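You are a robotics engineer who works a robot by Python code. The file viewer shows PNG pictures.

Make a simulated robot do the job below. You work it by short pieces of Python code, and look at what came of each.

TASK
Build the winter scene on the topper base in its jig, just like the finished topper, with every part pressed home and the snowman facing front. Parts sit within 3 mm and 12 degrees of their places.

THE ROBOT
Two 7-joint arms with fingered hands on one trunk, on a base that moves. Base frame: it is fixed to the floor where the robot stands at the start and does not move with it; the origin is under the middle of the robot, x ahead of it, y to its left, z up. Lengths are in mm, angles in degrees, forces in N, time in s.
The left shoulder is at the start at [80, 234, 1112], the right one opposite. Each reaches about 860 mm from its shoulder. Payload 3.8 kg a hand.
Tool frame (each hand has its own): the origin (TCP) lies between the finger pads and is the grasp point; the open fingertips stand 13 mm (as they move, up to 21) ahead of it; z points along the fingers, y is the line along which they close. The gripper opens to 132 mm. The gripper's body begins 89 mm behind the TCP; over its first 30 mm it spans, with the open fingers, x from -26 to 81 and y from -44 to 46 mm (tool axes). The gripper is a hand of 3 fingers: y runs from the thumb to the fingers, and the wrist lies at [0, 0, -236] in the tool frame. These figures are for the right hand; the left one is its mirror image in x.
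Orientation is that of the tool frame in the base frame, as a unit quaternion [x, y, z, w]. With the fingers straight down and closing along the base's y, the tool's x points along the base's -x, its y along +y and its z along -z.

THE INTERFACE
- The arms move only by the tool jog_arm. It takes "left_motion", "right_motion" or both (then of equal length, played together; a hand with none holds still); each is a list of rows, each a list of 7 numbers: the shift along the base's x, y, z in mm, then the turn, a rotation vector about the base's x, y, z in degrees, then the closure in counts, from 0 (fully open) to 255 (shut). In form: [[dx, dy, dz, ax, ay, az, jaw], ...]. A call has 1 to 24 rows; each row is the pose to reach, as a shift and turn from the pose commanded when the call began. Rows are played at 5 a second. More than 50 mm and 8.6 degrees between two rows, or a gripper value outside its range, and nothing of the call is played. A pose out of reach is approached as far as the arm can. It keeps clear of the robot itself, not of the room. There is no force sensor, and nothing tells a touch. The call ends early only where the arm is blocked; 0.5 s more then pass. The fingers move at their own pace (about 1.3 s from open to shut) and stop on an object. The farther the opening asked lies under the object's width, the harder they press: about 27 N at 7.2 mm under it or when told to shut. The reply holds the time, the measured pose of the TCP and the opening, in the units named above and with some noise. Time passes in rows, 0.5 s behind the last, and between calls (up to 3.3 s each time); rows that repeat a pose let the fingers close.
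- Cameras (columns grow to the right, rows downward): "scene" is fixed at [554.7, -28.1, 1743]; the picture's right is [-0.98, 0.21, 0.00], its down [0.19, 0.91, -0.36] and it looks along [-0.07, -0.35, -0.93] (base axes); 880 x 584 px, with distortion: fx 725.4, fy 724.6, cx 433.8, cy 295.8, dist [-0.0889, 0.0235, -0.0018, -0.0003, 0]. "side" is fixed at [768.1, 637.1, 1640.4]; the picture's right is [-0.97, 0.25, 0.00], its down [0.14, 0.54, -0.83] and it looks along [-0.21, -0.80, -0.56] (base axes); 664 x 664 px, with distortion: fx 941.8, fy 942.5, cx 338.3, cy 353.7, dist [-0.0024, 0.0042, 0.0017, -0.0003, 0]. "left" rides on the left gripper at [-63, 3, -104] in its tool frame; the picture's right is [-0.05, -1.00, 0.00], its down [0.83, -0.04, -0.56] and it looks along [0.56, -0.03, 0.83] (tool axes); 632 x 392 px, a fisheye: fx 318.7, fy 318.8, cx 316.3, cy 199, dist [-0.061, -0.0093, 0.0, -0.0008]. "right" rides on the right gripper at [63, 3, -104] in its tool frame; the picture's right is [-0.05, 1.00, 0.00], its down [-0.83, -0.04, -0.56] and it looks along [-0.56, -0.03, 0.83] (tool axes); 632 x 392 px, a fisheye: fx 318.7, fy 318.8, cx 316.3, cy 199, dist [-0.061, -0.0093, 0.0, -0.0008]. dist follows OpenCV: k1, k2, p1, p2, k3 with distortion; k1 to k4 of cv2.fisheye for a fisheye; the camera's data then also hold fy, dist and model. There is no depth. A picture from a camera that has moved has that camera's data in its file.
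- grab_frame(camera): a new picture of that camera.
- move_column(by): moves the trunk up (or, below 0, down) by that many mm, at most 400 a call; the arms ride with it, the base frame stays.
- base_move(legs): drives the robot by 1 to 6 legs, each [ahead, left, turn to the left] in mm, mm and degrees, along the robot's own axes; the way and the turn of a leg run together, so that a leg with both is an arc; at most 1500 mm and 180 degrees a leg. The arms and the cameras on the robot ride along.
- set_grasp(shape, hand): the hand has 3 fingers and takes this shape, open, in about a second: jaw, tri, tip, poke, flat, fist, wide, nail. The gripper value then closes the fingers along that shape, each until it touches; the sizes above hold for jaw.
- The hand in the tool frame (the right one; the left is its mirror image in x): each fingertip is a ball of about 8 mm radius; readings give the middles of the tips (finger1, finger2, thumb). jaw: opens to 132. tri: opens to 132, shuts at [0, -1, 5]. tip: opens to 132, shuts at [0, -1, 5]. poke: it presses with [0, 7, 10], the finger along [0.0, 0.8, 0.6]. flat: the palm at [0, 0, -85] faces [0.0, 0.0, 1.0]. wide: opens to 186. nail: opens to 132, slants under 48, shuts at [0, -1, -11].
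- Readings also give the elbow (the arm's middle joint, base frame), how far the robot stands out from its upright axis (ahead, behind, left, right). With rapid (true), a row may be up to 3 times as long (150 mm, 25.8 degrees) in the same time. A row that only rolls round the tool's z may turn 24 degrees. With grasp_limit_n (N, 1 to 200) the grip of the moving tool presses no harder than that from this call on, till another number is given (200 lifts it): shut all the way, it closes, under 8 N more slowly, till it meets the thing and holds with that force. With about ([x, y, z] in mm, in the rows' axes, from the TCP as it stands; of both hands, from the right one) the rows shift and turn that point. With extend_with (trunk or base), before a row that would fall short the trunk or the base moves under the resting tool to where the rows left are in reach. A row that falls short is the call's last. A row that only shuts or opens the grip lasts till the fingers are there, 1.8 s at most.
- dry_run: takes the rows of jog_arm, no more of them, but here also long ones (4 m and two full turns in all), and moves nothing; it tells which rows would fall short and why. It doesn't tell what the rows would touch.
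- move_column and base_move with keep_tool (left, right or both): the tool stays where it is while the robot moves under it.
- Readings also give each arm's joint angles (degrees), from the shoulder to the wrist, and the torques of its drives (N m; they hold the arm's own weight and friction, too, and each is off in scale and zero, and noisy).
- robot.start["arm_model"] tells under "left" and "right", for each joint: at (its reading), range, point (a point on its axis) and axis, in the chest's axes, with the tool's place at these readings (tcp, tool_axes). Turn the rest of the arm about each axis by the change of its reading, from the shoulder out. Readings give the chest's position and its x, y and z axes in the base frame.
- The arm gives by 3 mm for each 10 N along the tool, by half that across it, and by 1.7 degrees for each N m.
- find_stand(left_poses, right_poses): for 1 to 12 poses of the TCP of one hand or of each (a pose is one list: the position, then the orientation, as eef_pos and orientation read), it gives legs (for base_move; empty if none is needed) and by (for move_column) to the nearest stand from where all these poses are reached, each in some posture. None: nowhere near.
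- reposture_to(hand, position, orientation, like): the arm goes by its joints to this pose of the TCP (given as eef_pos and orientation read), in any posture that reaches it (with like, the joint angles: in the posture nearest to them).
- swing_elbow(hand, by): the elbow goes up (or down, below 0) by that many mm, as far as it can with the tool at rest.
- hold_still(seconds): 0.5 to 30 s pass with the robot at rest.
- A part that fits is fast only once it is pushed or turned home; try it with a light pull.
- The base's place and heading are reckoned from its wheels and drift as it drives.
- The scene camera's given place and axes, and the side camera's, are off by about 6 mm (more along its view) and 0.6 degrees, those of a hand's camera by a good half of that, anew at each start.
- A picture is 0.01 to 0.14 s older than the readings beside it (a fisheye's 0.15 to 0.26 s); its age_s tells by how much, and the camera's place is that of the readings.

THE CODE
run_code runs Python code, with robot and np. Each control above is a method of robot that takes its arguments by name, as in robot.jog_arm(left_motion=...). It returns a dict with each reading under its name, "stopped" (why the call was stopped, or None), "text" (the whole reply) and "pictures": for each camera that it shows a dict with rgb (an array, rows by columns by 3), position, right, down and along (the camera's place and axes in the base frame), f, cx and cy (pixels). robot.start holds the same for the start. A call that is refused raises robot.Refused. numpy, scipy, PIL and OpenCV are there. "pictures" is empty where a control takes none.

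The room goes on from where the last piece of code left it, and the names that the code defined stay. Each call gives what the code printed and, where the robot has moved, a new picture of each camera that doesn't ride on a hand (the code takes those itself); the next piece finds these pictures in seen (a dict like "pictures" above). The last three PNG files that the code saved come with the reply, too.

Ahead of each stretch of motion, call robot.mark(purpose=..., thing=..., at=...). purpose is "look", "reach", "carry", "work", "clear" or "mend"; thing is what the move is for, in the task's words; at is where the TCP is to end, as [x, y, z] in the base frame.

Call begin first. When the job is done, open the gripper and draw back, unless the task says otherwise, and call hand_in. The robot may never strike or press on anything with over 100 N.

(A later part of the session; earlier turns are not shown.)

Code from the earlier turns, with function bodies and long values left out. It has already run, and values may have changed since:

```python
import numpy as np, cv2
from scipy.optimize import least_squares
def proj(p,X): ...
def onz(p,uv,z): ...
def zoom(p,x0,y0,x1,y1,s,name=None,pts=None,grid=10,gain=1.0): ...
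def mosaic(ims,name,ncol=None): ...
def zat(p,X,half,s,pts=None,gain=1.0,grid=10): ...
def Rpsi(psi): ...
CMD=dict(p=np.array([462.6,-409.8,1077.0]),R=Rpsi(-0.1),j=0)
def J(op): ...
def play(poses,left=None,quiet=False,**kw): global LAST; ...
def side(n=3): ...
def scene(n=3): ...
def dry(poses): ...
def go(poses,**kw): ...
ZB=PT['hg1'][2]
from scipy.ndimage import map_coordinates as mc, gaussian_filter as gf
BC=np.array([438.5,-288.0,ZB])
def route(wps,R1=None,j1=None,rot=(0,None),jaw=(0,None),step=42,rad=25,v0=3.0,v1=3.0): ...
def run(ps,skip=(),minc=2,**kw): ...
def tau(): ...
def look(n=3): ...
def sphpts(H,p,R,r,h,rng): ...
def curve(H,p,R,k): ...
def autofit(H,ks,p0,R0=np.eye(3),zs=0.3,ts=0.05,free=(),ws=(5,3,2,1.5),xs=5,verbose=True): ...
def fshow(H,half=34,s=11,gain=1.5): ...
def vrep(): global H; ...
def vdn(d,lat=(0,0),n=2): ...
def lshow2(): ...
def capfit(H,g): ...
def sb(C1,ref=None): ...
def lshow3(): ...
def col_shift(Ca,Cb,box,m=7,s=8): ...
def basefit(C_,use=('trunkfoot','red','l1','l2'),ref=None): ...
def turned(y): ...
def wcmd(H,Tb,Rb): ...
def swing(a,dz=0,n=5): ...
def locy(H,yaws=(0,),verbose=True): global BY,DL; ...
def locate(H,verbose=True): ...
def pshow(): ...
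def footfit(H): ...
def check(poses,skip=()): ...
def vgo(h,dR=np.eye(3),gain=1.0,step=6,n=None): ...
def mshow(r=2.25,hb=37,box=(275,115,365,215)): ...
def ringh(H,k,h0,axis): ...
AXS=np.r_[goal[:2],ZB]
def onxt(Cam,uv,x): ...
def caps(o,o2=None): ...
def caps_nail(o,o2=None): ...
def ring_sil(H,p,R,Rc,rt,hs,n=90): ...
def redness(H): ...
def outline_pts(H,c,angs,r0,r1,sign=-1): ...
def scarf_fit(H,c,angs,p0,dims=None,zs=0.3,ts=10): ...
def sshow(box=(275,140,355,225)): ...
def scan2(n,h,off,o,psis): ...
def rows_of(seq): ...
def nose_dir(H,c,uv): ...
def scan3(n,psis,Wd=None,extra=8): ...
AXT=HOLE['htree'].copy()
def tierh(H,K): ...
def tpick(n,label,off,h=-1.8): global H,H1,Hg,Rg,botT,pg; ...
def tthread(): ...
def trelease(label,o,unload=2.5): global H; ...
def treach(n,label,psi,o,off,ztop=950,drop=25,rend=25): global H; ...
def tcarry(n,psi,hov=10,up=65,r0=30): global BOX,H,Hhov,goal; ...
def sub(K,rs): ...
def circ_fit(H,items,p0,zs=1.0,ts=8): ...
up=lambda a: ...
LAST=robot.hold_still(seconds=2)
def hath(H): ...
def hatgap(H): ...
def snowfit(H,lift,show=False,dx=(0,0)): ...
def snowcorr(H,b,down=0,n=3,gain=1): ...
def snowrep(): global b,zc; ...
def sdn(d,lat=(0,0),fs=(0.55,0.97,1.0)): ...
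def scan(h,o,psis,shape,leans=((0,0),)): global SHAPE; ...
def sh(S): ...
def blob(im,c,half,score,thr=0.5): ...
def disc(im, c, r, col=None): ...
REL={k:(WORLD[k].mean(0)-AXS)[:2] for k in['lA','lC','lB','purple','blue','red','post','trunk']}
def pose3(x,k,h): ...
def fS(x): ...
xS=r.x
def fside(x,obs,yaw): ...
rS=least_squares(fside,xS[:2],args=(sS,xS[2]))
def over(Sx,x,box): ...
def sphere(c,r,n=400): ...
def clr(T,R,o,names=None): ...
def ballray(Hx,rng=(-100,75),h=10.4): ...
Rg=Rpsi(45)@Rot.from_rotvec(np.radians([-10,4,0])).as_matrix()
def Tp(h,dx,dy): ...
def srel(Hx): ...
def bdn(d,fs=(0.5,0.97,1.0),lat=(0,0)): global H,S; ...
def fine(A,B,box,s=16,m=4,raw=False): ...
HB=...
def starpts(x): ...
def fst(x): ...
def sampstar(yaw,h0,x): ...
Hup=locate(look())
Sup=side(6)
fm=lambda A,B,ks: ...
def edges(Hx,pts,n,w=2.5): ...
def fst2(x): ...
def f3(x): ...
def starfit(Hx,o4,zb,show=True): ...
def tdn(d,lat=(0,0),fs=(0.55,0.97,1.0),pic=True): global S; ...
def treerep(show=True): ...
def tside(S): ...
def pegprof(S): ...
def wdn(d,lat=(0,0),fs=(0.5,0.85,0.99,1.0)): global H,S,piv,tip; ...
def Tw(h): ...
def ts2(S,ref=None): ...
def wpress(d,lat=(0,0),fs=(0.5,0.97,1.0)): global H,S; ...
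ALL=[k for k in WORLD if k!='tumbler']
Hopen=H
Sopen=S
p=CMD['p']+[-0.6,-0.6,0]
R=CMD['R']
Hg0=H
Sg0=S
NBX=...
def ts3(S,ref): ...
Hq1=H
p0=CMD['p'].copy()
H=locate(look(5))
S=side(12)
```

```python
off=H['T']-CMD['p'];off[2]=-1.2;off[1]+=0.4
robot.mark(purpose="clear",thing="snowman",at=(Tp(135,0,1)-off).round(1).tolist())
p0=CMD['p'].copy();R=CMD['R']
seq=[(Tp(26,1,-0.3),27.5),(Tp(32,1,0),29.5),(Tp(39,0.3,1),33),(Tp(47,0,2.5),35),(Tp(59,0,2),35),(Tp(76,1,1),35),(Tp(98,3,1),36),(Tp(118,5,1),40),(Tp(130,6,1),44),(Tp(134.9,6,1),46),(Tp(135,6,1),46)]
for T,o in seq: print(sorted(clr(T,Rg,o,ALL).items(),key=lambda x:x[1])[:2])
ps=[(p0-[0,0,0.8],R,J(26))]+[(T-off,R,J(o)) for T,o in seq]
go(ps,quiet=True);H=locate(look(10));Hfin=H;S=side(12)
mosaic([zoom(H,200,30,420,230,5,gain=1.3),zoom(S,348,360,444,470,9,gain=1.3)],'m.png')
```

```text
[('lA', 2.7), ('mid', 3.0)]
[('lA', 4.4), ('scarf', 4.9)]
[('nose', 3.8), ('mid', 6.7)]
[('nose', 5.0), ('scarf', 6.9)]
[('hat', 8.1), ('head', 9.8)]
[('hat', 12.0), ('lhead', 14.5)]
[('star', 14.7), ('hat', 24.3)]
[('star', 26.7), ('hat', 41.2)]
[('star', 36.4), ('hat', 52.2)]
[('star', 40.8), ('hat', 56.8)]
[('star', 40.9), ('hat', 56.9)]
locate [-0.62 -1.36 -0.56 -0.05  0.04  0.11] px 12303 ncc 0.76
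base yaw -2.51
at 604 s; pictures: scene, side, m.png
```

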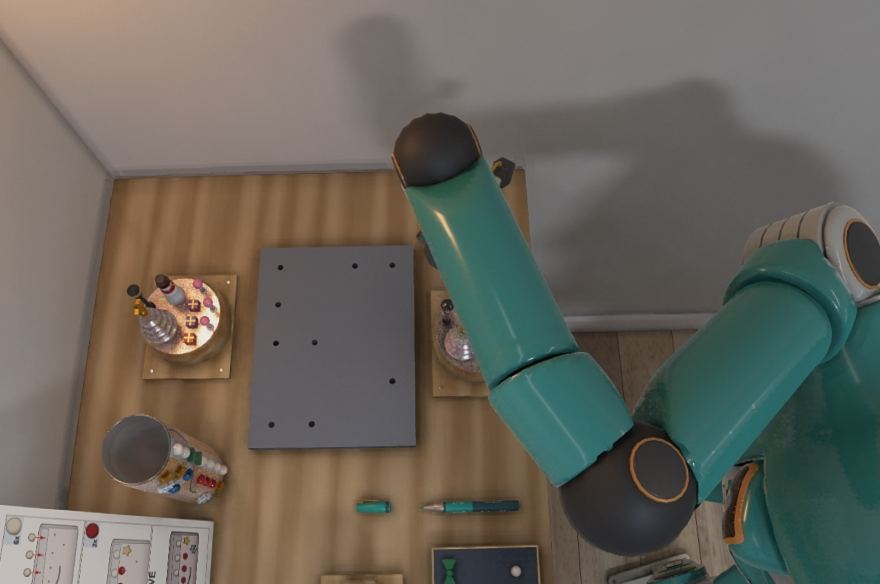

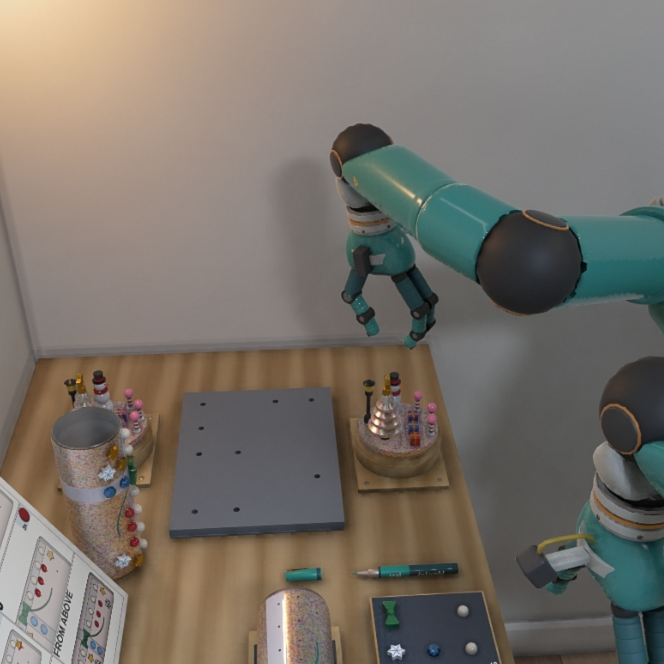

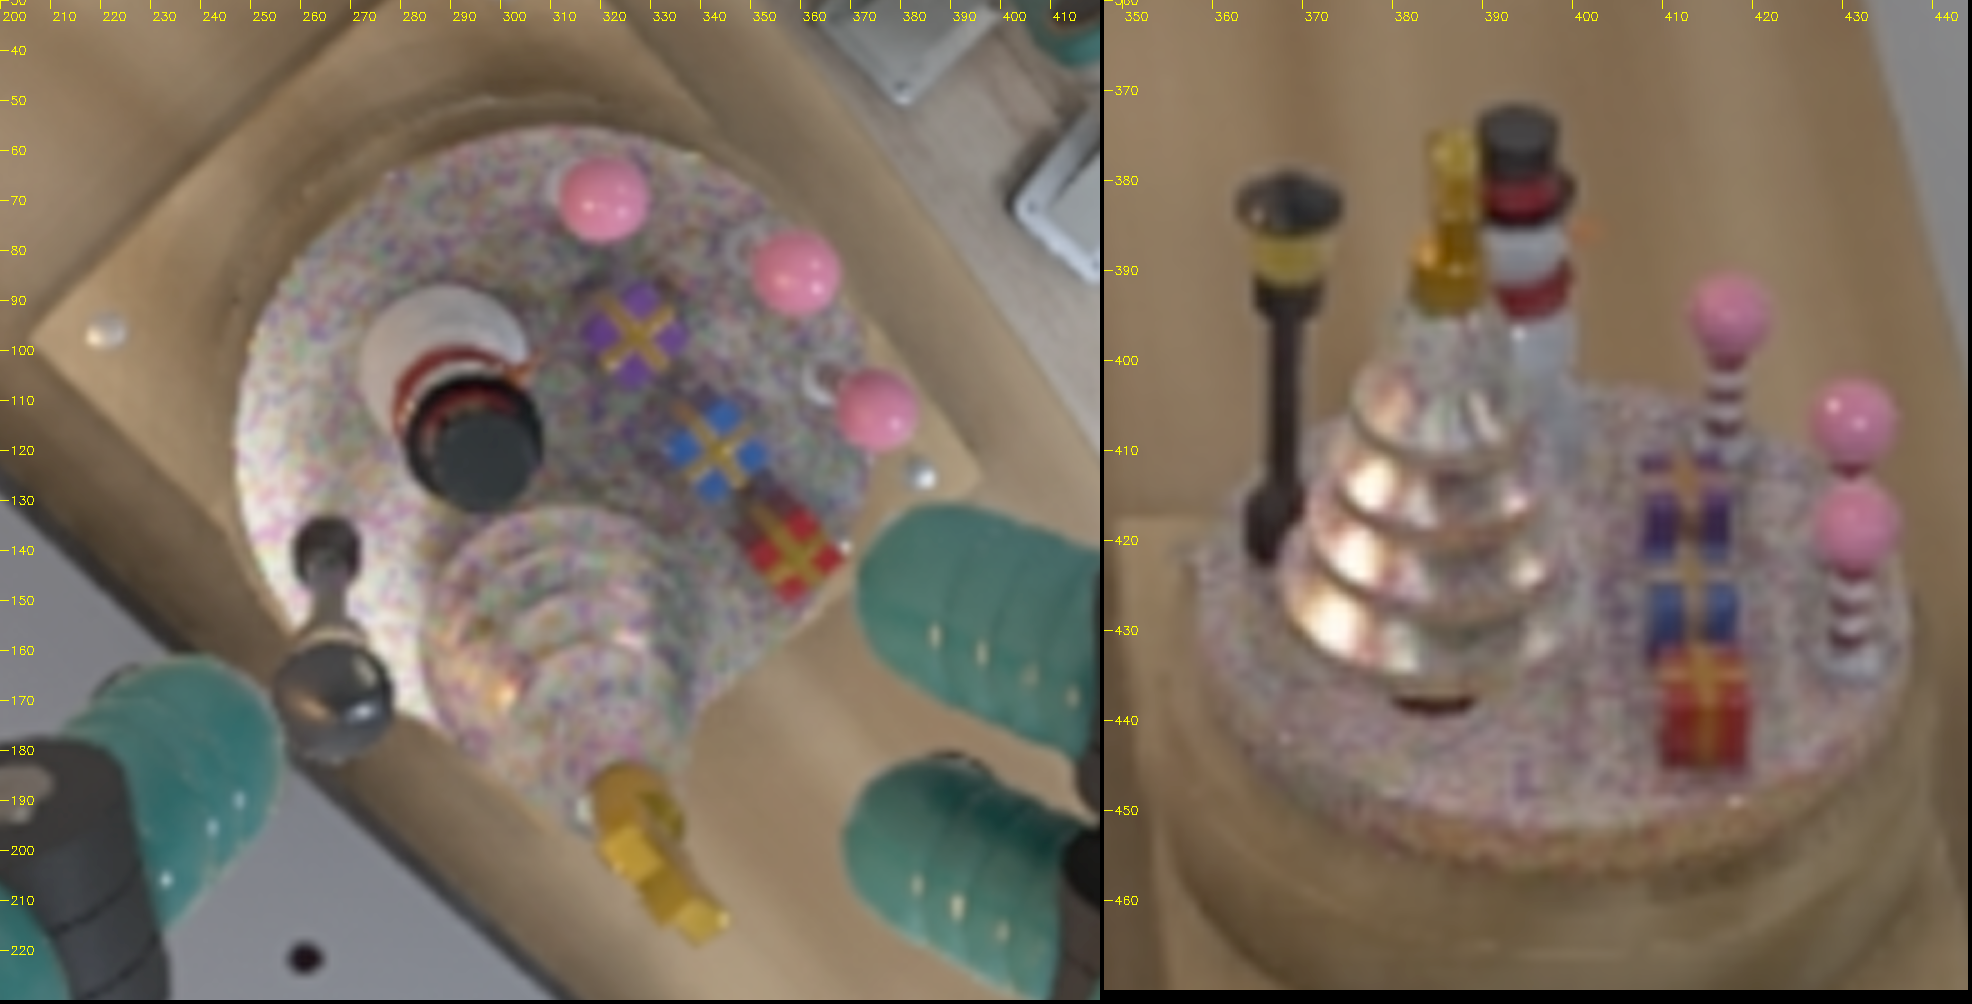

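```python
LP=np.r_[AXS[:2]+REL['post'],ZB]
def lateral(Hx,ax,hs,rs,w=1.3):
    im=cv2.GaussianBlur(np.log(Hx['rgb'].astype(np.float32)+12),(0,0),0.5);d=(ax-Hx['position'])*[1,1,0];d/=np.linalg.norm(d);e=np.array([-d[1],d[0],0]);out=[]
    for h,r_ in zip(hs,rs):
        ed=[]
        for sg in(-1,1):
            s=sg*r_+np.arange(-w,w+.001,0.04);Q=proj(Hx,ax+[0,0,h]+s[:,None]*e)
            pr=np.stack([mc(im[...,c],[Q[:,1],Q[:,0]],order=3,prefilter=False) for c in range(3)],-1);g=np.gradient(pr.mean(-1))*sg;ed.append(s[g.argmax()])
        out.append((h,round((ed[0]+ed[1])/2,2),round((ed[1]-ed[0])/2,2)))
    return round(np.degrees(np.arctan2(e[1],e[0]))),out
ims=[]
for k in['Hopen','Hg0','Hd1','Hd2','Hd4','Hd5','Hd7','Hd9']:
    Hx=globals()[k];u,v=proj(Hx,LP+[0,0,45])[0]
    if 45<u<585 and 45<v<345:
        a=zat(Hx,LP+[0,0,45],48,5,gain=1.5);cv2.putText(a,k,(200,470),0,0.8,(0,255,0),2);ims.append(a)
mosaic(ims,'m.png',ncol=4)
mosaic([zoom(Hfin,296,96,312,112,28,gain=1.3),zoom(Hfin,312,180,352,222,11,gain=1.3),zoom(Hfin,312,82,374,154,8,gain=1.3)],'a.png')
```

```text
at 604 s; pictures: m.png, a.png
```

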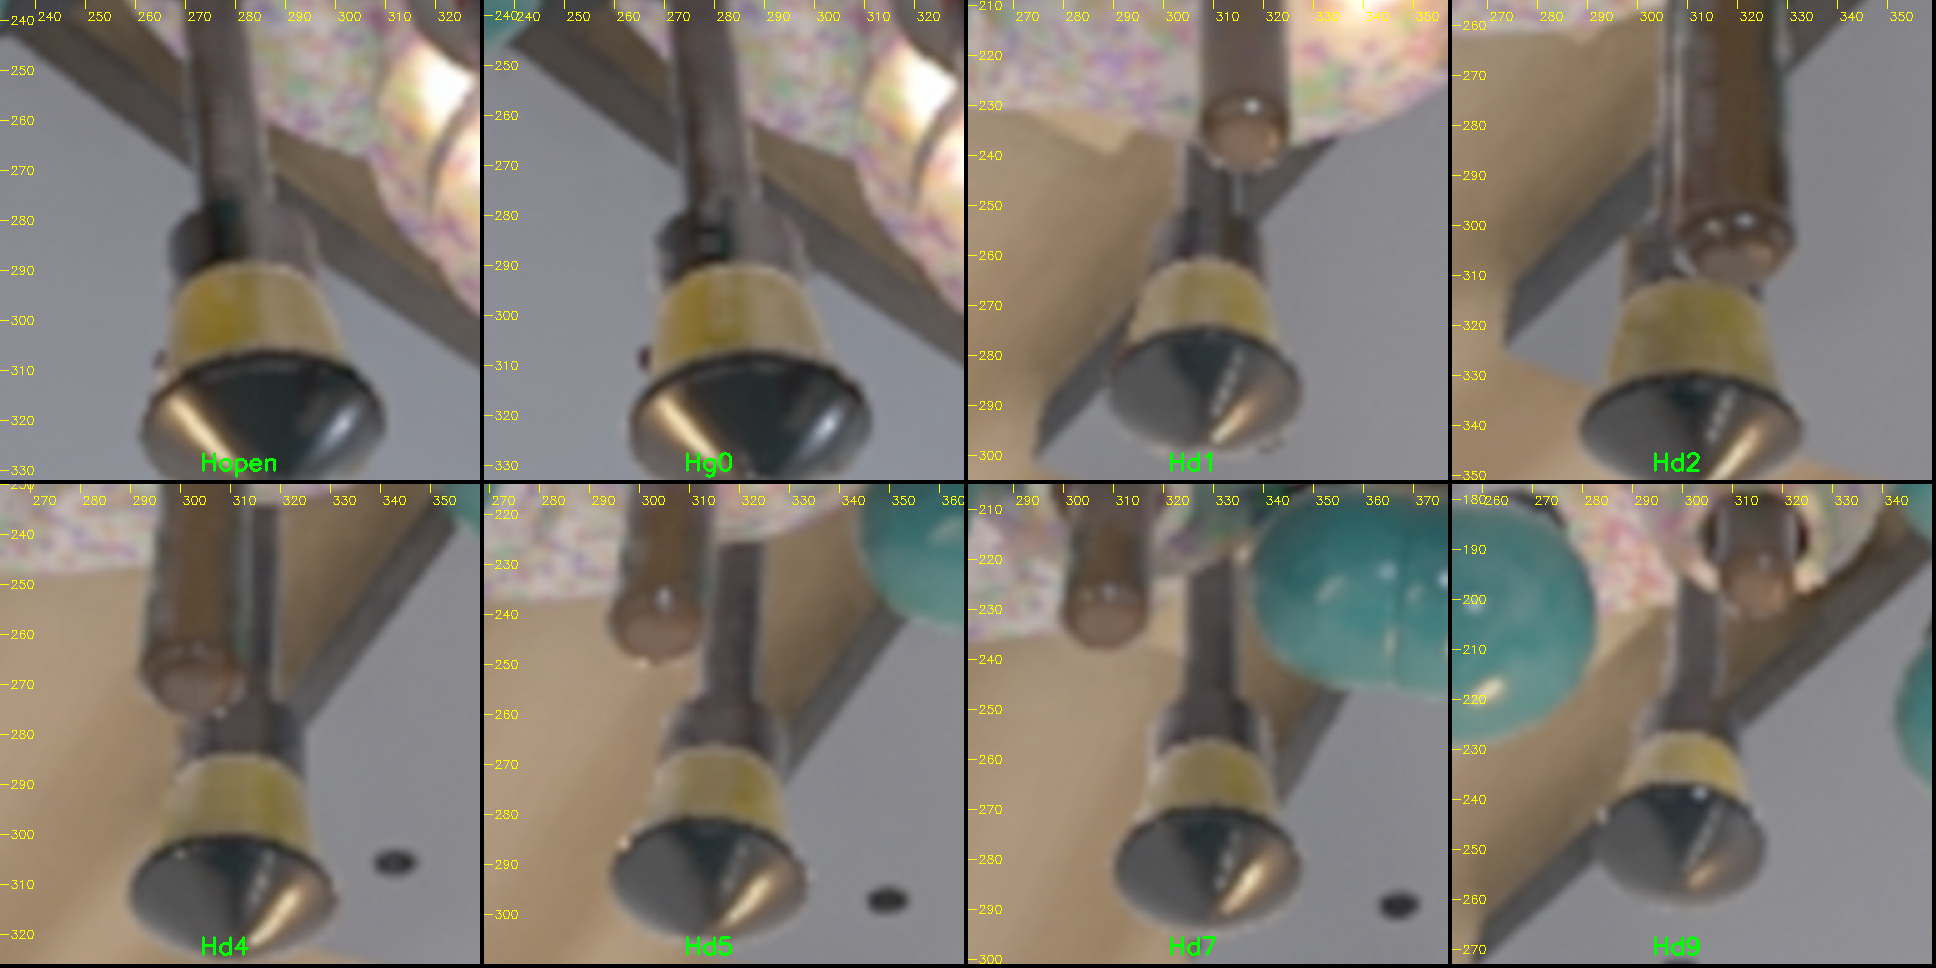

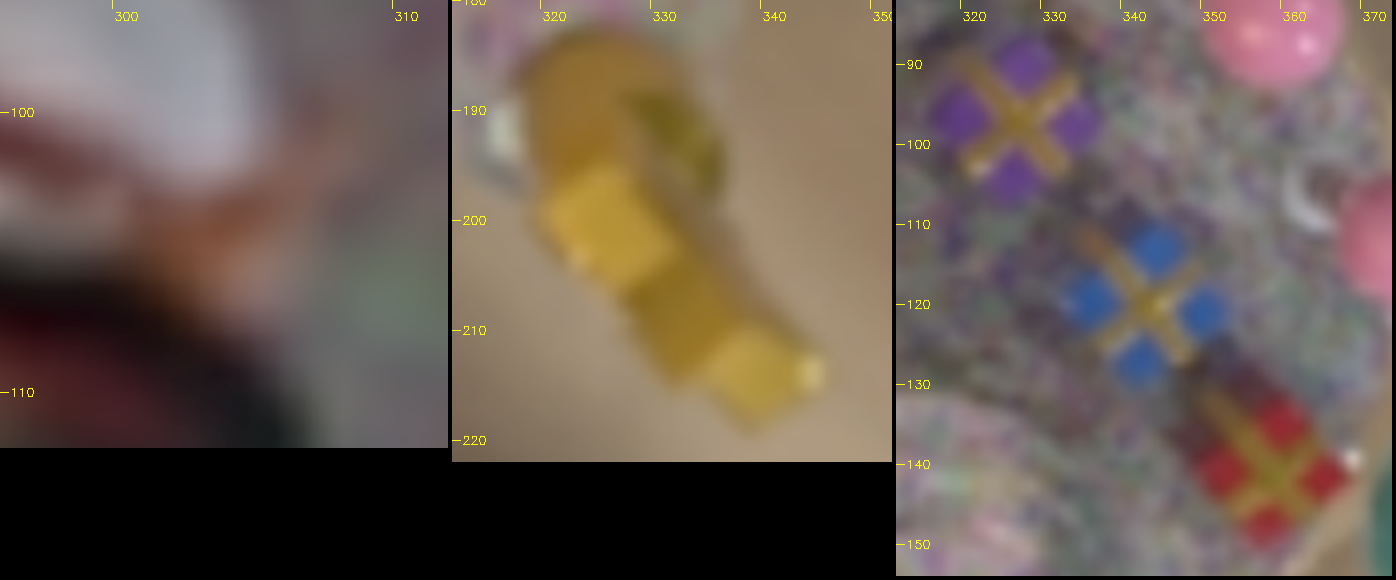

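```python
hs=[22,28,34,39,43,50,52,56,58,60,64.3];rs=[2.7]*5+[5.4,5.4,5.7,6.0,6.3,8.1]
for k in['Hopen','Hg0','Hd5','Hd7']: print(k,*lateral(globals()[k],LP,hs,rs))
print('nose',nose_dir(Hfin,AXS+[0.05,0.35,49.3],(309.2,99.3)))
A=onz(Hfin,np.array([(320.0,199.3),(326.3,194.6),(345.7,214.3),(339.3,219.3)]),ZB+71.2+21.2);d=(A[2]+A[3]-A[0]-A[1])/2;print('star yaw',np.degrees(np.arctan2(d[1],d[0])),(A.mean(0)-AXT).round(1))
for nm,pts in dict(purple=[(320.5,90.3),(333.3,103.6),(321.3,103.5),(334.3,91.5)],blue=[(337,113.7),(348.7,126.8),(337,125.8),(349.8,114.8)],red=[(353.7,135.2),(364,146.8),(353.8,146),(365,136)]).items():
    Q=onz(Hfin,np.array(pts),ZB+12.6);a1=np.degrees(np.arctan2(*(Q[1]-Q[0])[1::-1]));a2=np.degrees(np.arctan2(*(Q[3]-Q[2])[1::-1]));print(nm,round(a1,1),round(a2,1))
print({k:tuple(float(x) for x in fine(Sup,S,bx,m=4)[:2]) for k,bx in dict(hattop=(390,368,400,376),hat=(391,371,401,390),lamphead=(360,377,376,396),lampfoot=(360,410,372,425),lolliA=(410,388,424,410),lolliB=(426,400,438,412),lolliC=(426,412,438,434),foot=(378,435,392,442),tier=(372,405,394,436),pres=(406,414,422,446),rimnear=(375,448,420,462)).items()})
```

```text
Hopen 133 [(22, np.float64(0.14), np.float64(2.46)), (28, np.float64(0.12), np.float64(2.4)), (34, np.float64(0.04), np.float64(2.28)), (39, np.float64(-0.14), np.float64(2.38)), (43, np.float64(-1.3), np.float64(2.7)), (50, np.float64(-0.08), np.float64(5.38)), (52, np.float64(-0.24), np.float64(4.98)), (56, np.float64(-0.62), np.float64(6.14)), (58, np.float64(0.14), np.float64(5.24)), (60, np.float64(-0.22), np.float64(7.1)), (64.3, np.float64(0.02), np.float64(8.02))]
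Hg0 133 [(22, np.float64(0.06), np.float64(2.5)), (28, np.float64(0.04), np.float64(2.44)), (34, np.float64(0.08), np.float64(2.28)), (39, np.float64(-0.14), np.float64(2.38)), (43, np.float64(-1.3), np.float64(2.7)), (50, np.float64(0.14), np.float64(5.2)), (52, np.float64(0.1), np.float64(4.72)), (56, np.float64(-0.76), np.float64(6.24)), (58, np.float64(0.02), np.float64(5.32)), (60, np.float64(-0.3), np.float64(6.9)), (64.3, np.float64(0.02), np.float64(8.06))]
Hd5 14 [(22, np.float64(0.44), np.float64(2.0)), (28, np.float64(0.48), np.float64(2.04)), (34, np.float64(0.22), np.float64(2.14)), (39, np.float64(0.28), np.float64(2.12)), (43, np.float64(0.14), np.float64(3.66)), (50, np.float64(0.52), np.float64(6.18)), (52, np.float64(0.16), np.float64(4.26)), (56, np.float64(0.38), np.float64(4.78)), (58, np.float64(0.28), np.float64(5.14)), (60, np.float64(-0.02), np.float64(6.82)), (64.3, np.float64(-0.02), np.float64(8.06))]
Hd7 12 [(22, np.float64(0.12), np.float64(2.32)), (28, np.float64(0.12), np.float64(2.36)), (34, np.float64(0.14), np.float64(2.26)), (39, np.float64(0.04), np.float64(2.36)), (43, np.float64(0.1), np.float64(3.66)), (50, np.float64(-0.28), np.float64(4.38)), (52, np.float64(0.12), np.float64(4.22)), (56, np.float64(0.0), np.float64(4.4)), (58, np.float64(0.06), np.float64(5.68)), (60, np.float64(0.14), np.float64(7.3)), (64.3, np.float64(0.06), np.float64(8.02))]
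nose (np.float64(177.6344868614659), np.float64(14.641825405988829))
star yaw 81.3246471814122 [ 0.2  0.7 92.4]
purple 84.8 175.1
blue 83.4 173.0
red 83.9 174.4
{'hattop': (0.0, 0.19), 'hat': (-0.19, 0.25), 'lamphead': (-0.25, 0.12), 'lampfoot': (-0.31, -0.06), 'lolliA': (-0.19, 0.25), 'lolliB': (-0.25, 0.69), 'lolliC': (-0.25, 0.44), 'foot': (-0.31, 0.19), 'tier': (-0.5, 0.0), 'pres': (-0.44, 0.19), 'rimnear': (-0.62, 0.25)}
at 604 s; pictures: none, as the robot has not moved
```

```python
Sf=side(24)
def nosel(Hx,angs=(157,169.4,181)):
    return np.vstack([AXS+[0.05,0.35,49.3]+r_*np.array([np.cos(np.radians(a)),np.sin(np.radians(a)),0]) for a in angs for r_ in(9,12,15)])
c=AXS+[-11,2.5,49.3]
mosaic([zat(Hopen,c,16,14,pts=nosel(Hopen),gain=1.2),zat(Hq1,c,16,14,pts=nosel(Hq1),gain=1.2),zat(Hup,c,10,22,pts=nosel(Hup),gain=1.2),zat(Hfin,c,8,28,pts=nosel(Hfin),gain=1.2),
 zoom(Sup,386,376,408,396,21,gain=1.2),zoom(Sf,386,376,408,396,21,gain=1.2),zoom(Sf,91,374,113,394,21,gain=1.2)],'m.png',ncol=4)
```

```text
at 604 s; pictures: m.png
```

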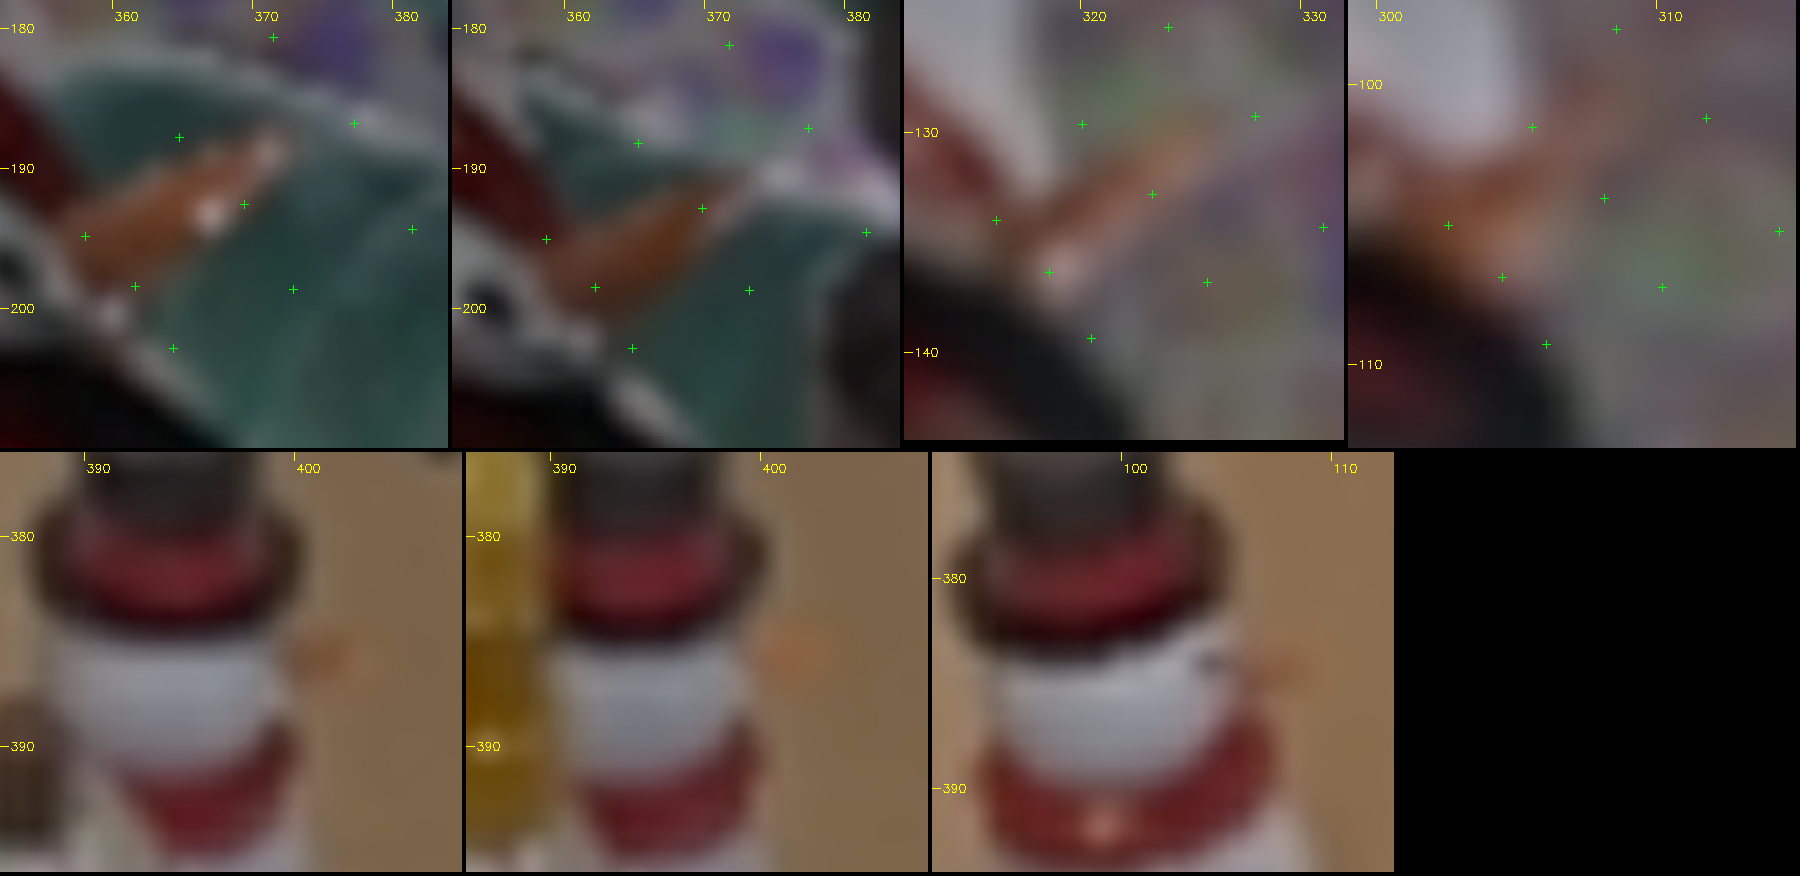

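```python
pe=np.array([300.,-330.,1060.])
robot.mark(purpose="clear",thing="the finished topper",at=pe.tolist())
rt=route([CMD['p']+[-10,0,50],pe],Rpsi(35),0,rot=(15,0),jaw=(10,0),step=40,rad=35,v0=5,v1=4)
print(dry(rt));run(rt)
Cf=scene(12);Sf=side(12)
mosaic([zoom(Cf,120,268,232,360,8,gain=1.2),zoom(Cf,420,278,532,370,8,gain=1.2),zoom(Sf,52,362,164,454,8,gain=1.2),zoom(Sf,340,362,452,454,8,gain=1.2)],'m.png',ncol=2)
```

```text
every row is in reach
clear (44.2, 'star') rows 10
t 606.4 stop None pos [301.5, -318.8, 1059.3] err [ 1.5 11.2 -0.7] rot [-0.29  0.15  0.17] open 129.3
   tips [[11.3, 73.5, 5.2], [-12.4, 73.5, 5.5], [0.0, -73.1, 5.3]] elbow [369.8, -29.9, 1284.2] q [152.4, -5.1, 85.0, 142.0, 46.0, 88.8, -52.7] tau [9.5, 1.93, -3.27, -2.28, 0.0, -0.02, -0.03]
at 606 s; pictures: scene, side, m.png
```

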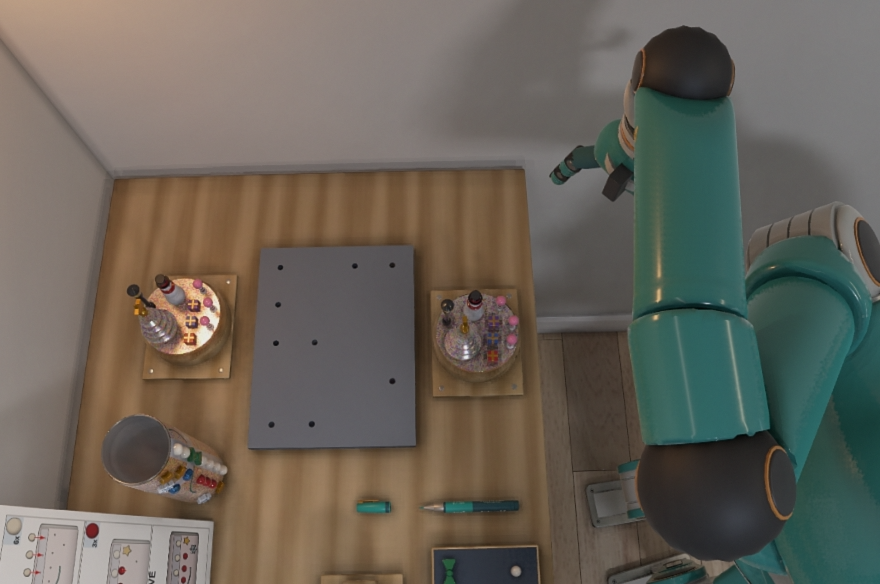

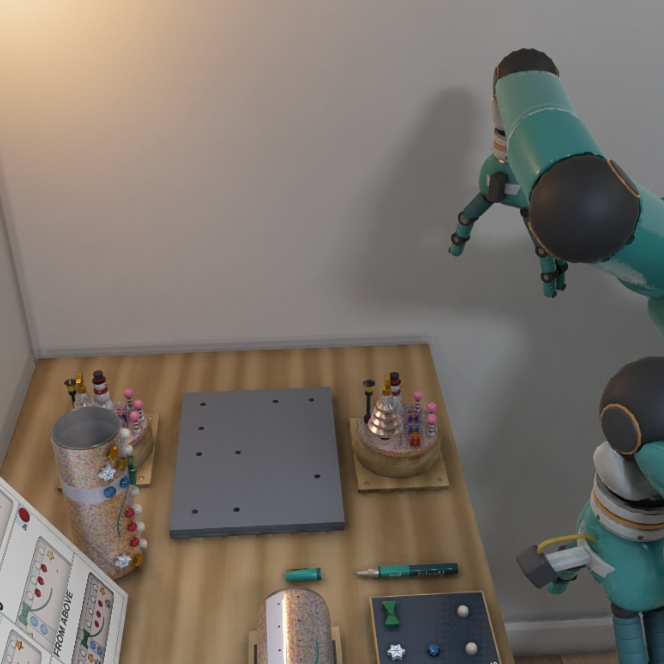

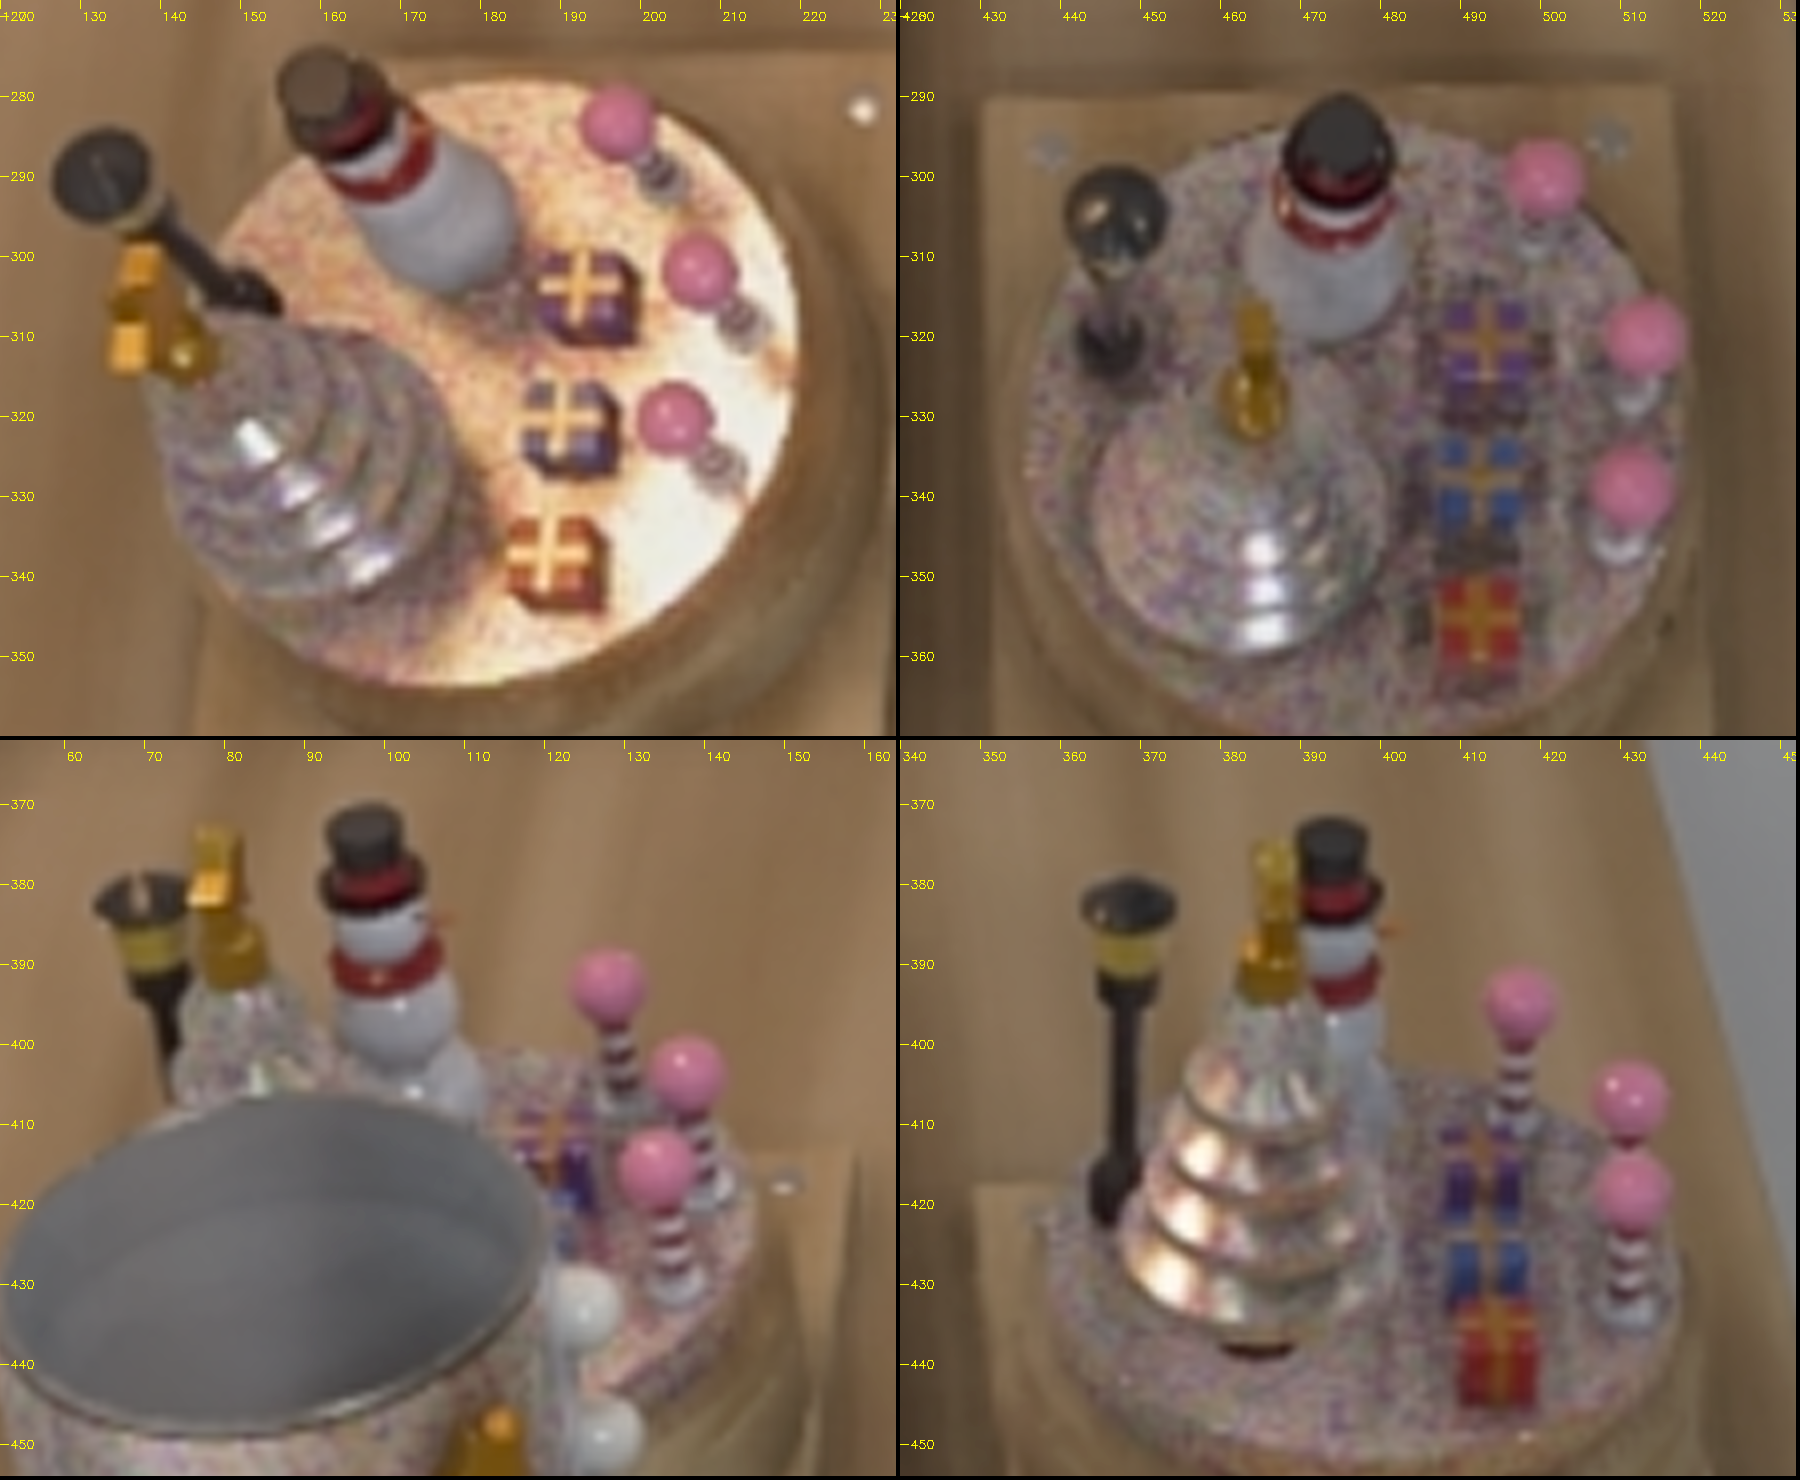

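```python
ref=robot.start['pictures']['scene']
for nm,bx in dict(pen=(420,497,522,517),cap=(354,498,394,517),tumbler=(100,412,232,506),model=(140,272,240,382),tray=(246,242,300,300),jig=(428,378,526,400),box=(430,543,540,578)).items():
    print(nm,[float(x) for x in fine(ref,Cf,bx,s=8,m=4)])
xM=least_squares(fside,BC[:2],args=([disc(Sf['rgb'],c,4.6) for c in[(417.4,395.2),(431.3,406.8),(431.7,419)]],-2.5)).x
a=zoom(Sf,64,366,94,396,18,pts=proj(Sf,sampstar(79.4,71.2,np.r_[rS.x,xS[2]])),gain=1.3);b=zoom(Sf,371,367,401,397,18,pts=proj(Sf,sampstar(79.4-2.5,71.2,np.r_[xM,-2.5])),gain=1.3)
mosaic([a,b],'m.png');print(LAST['left_opening'],LAST['left_eef_pos'],LAST['right_opening'])
```

```text
pen [0.0, 0.0, 0.96]
cap [0.0, 0.0, 1.0]
tumbler [0.0, 0.0, 0.99]
model [0.0, 0.0, 0.99]
tray [-0.12, -2.38, 0.33]
jig [0.0, 0.0, 0.97]
box [0.0, 0.0, 0.65]
132.1 [448.1, 238.1, 1037.1] 129.3
at 606 s; pictures: m.png
```

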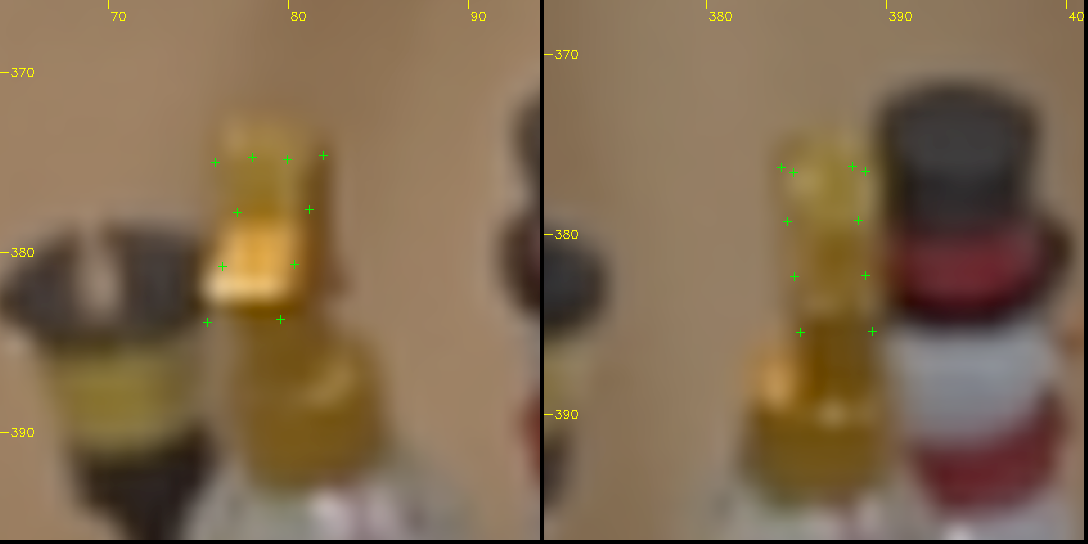

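Request:
hand_in()

```text
Handed in.
```

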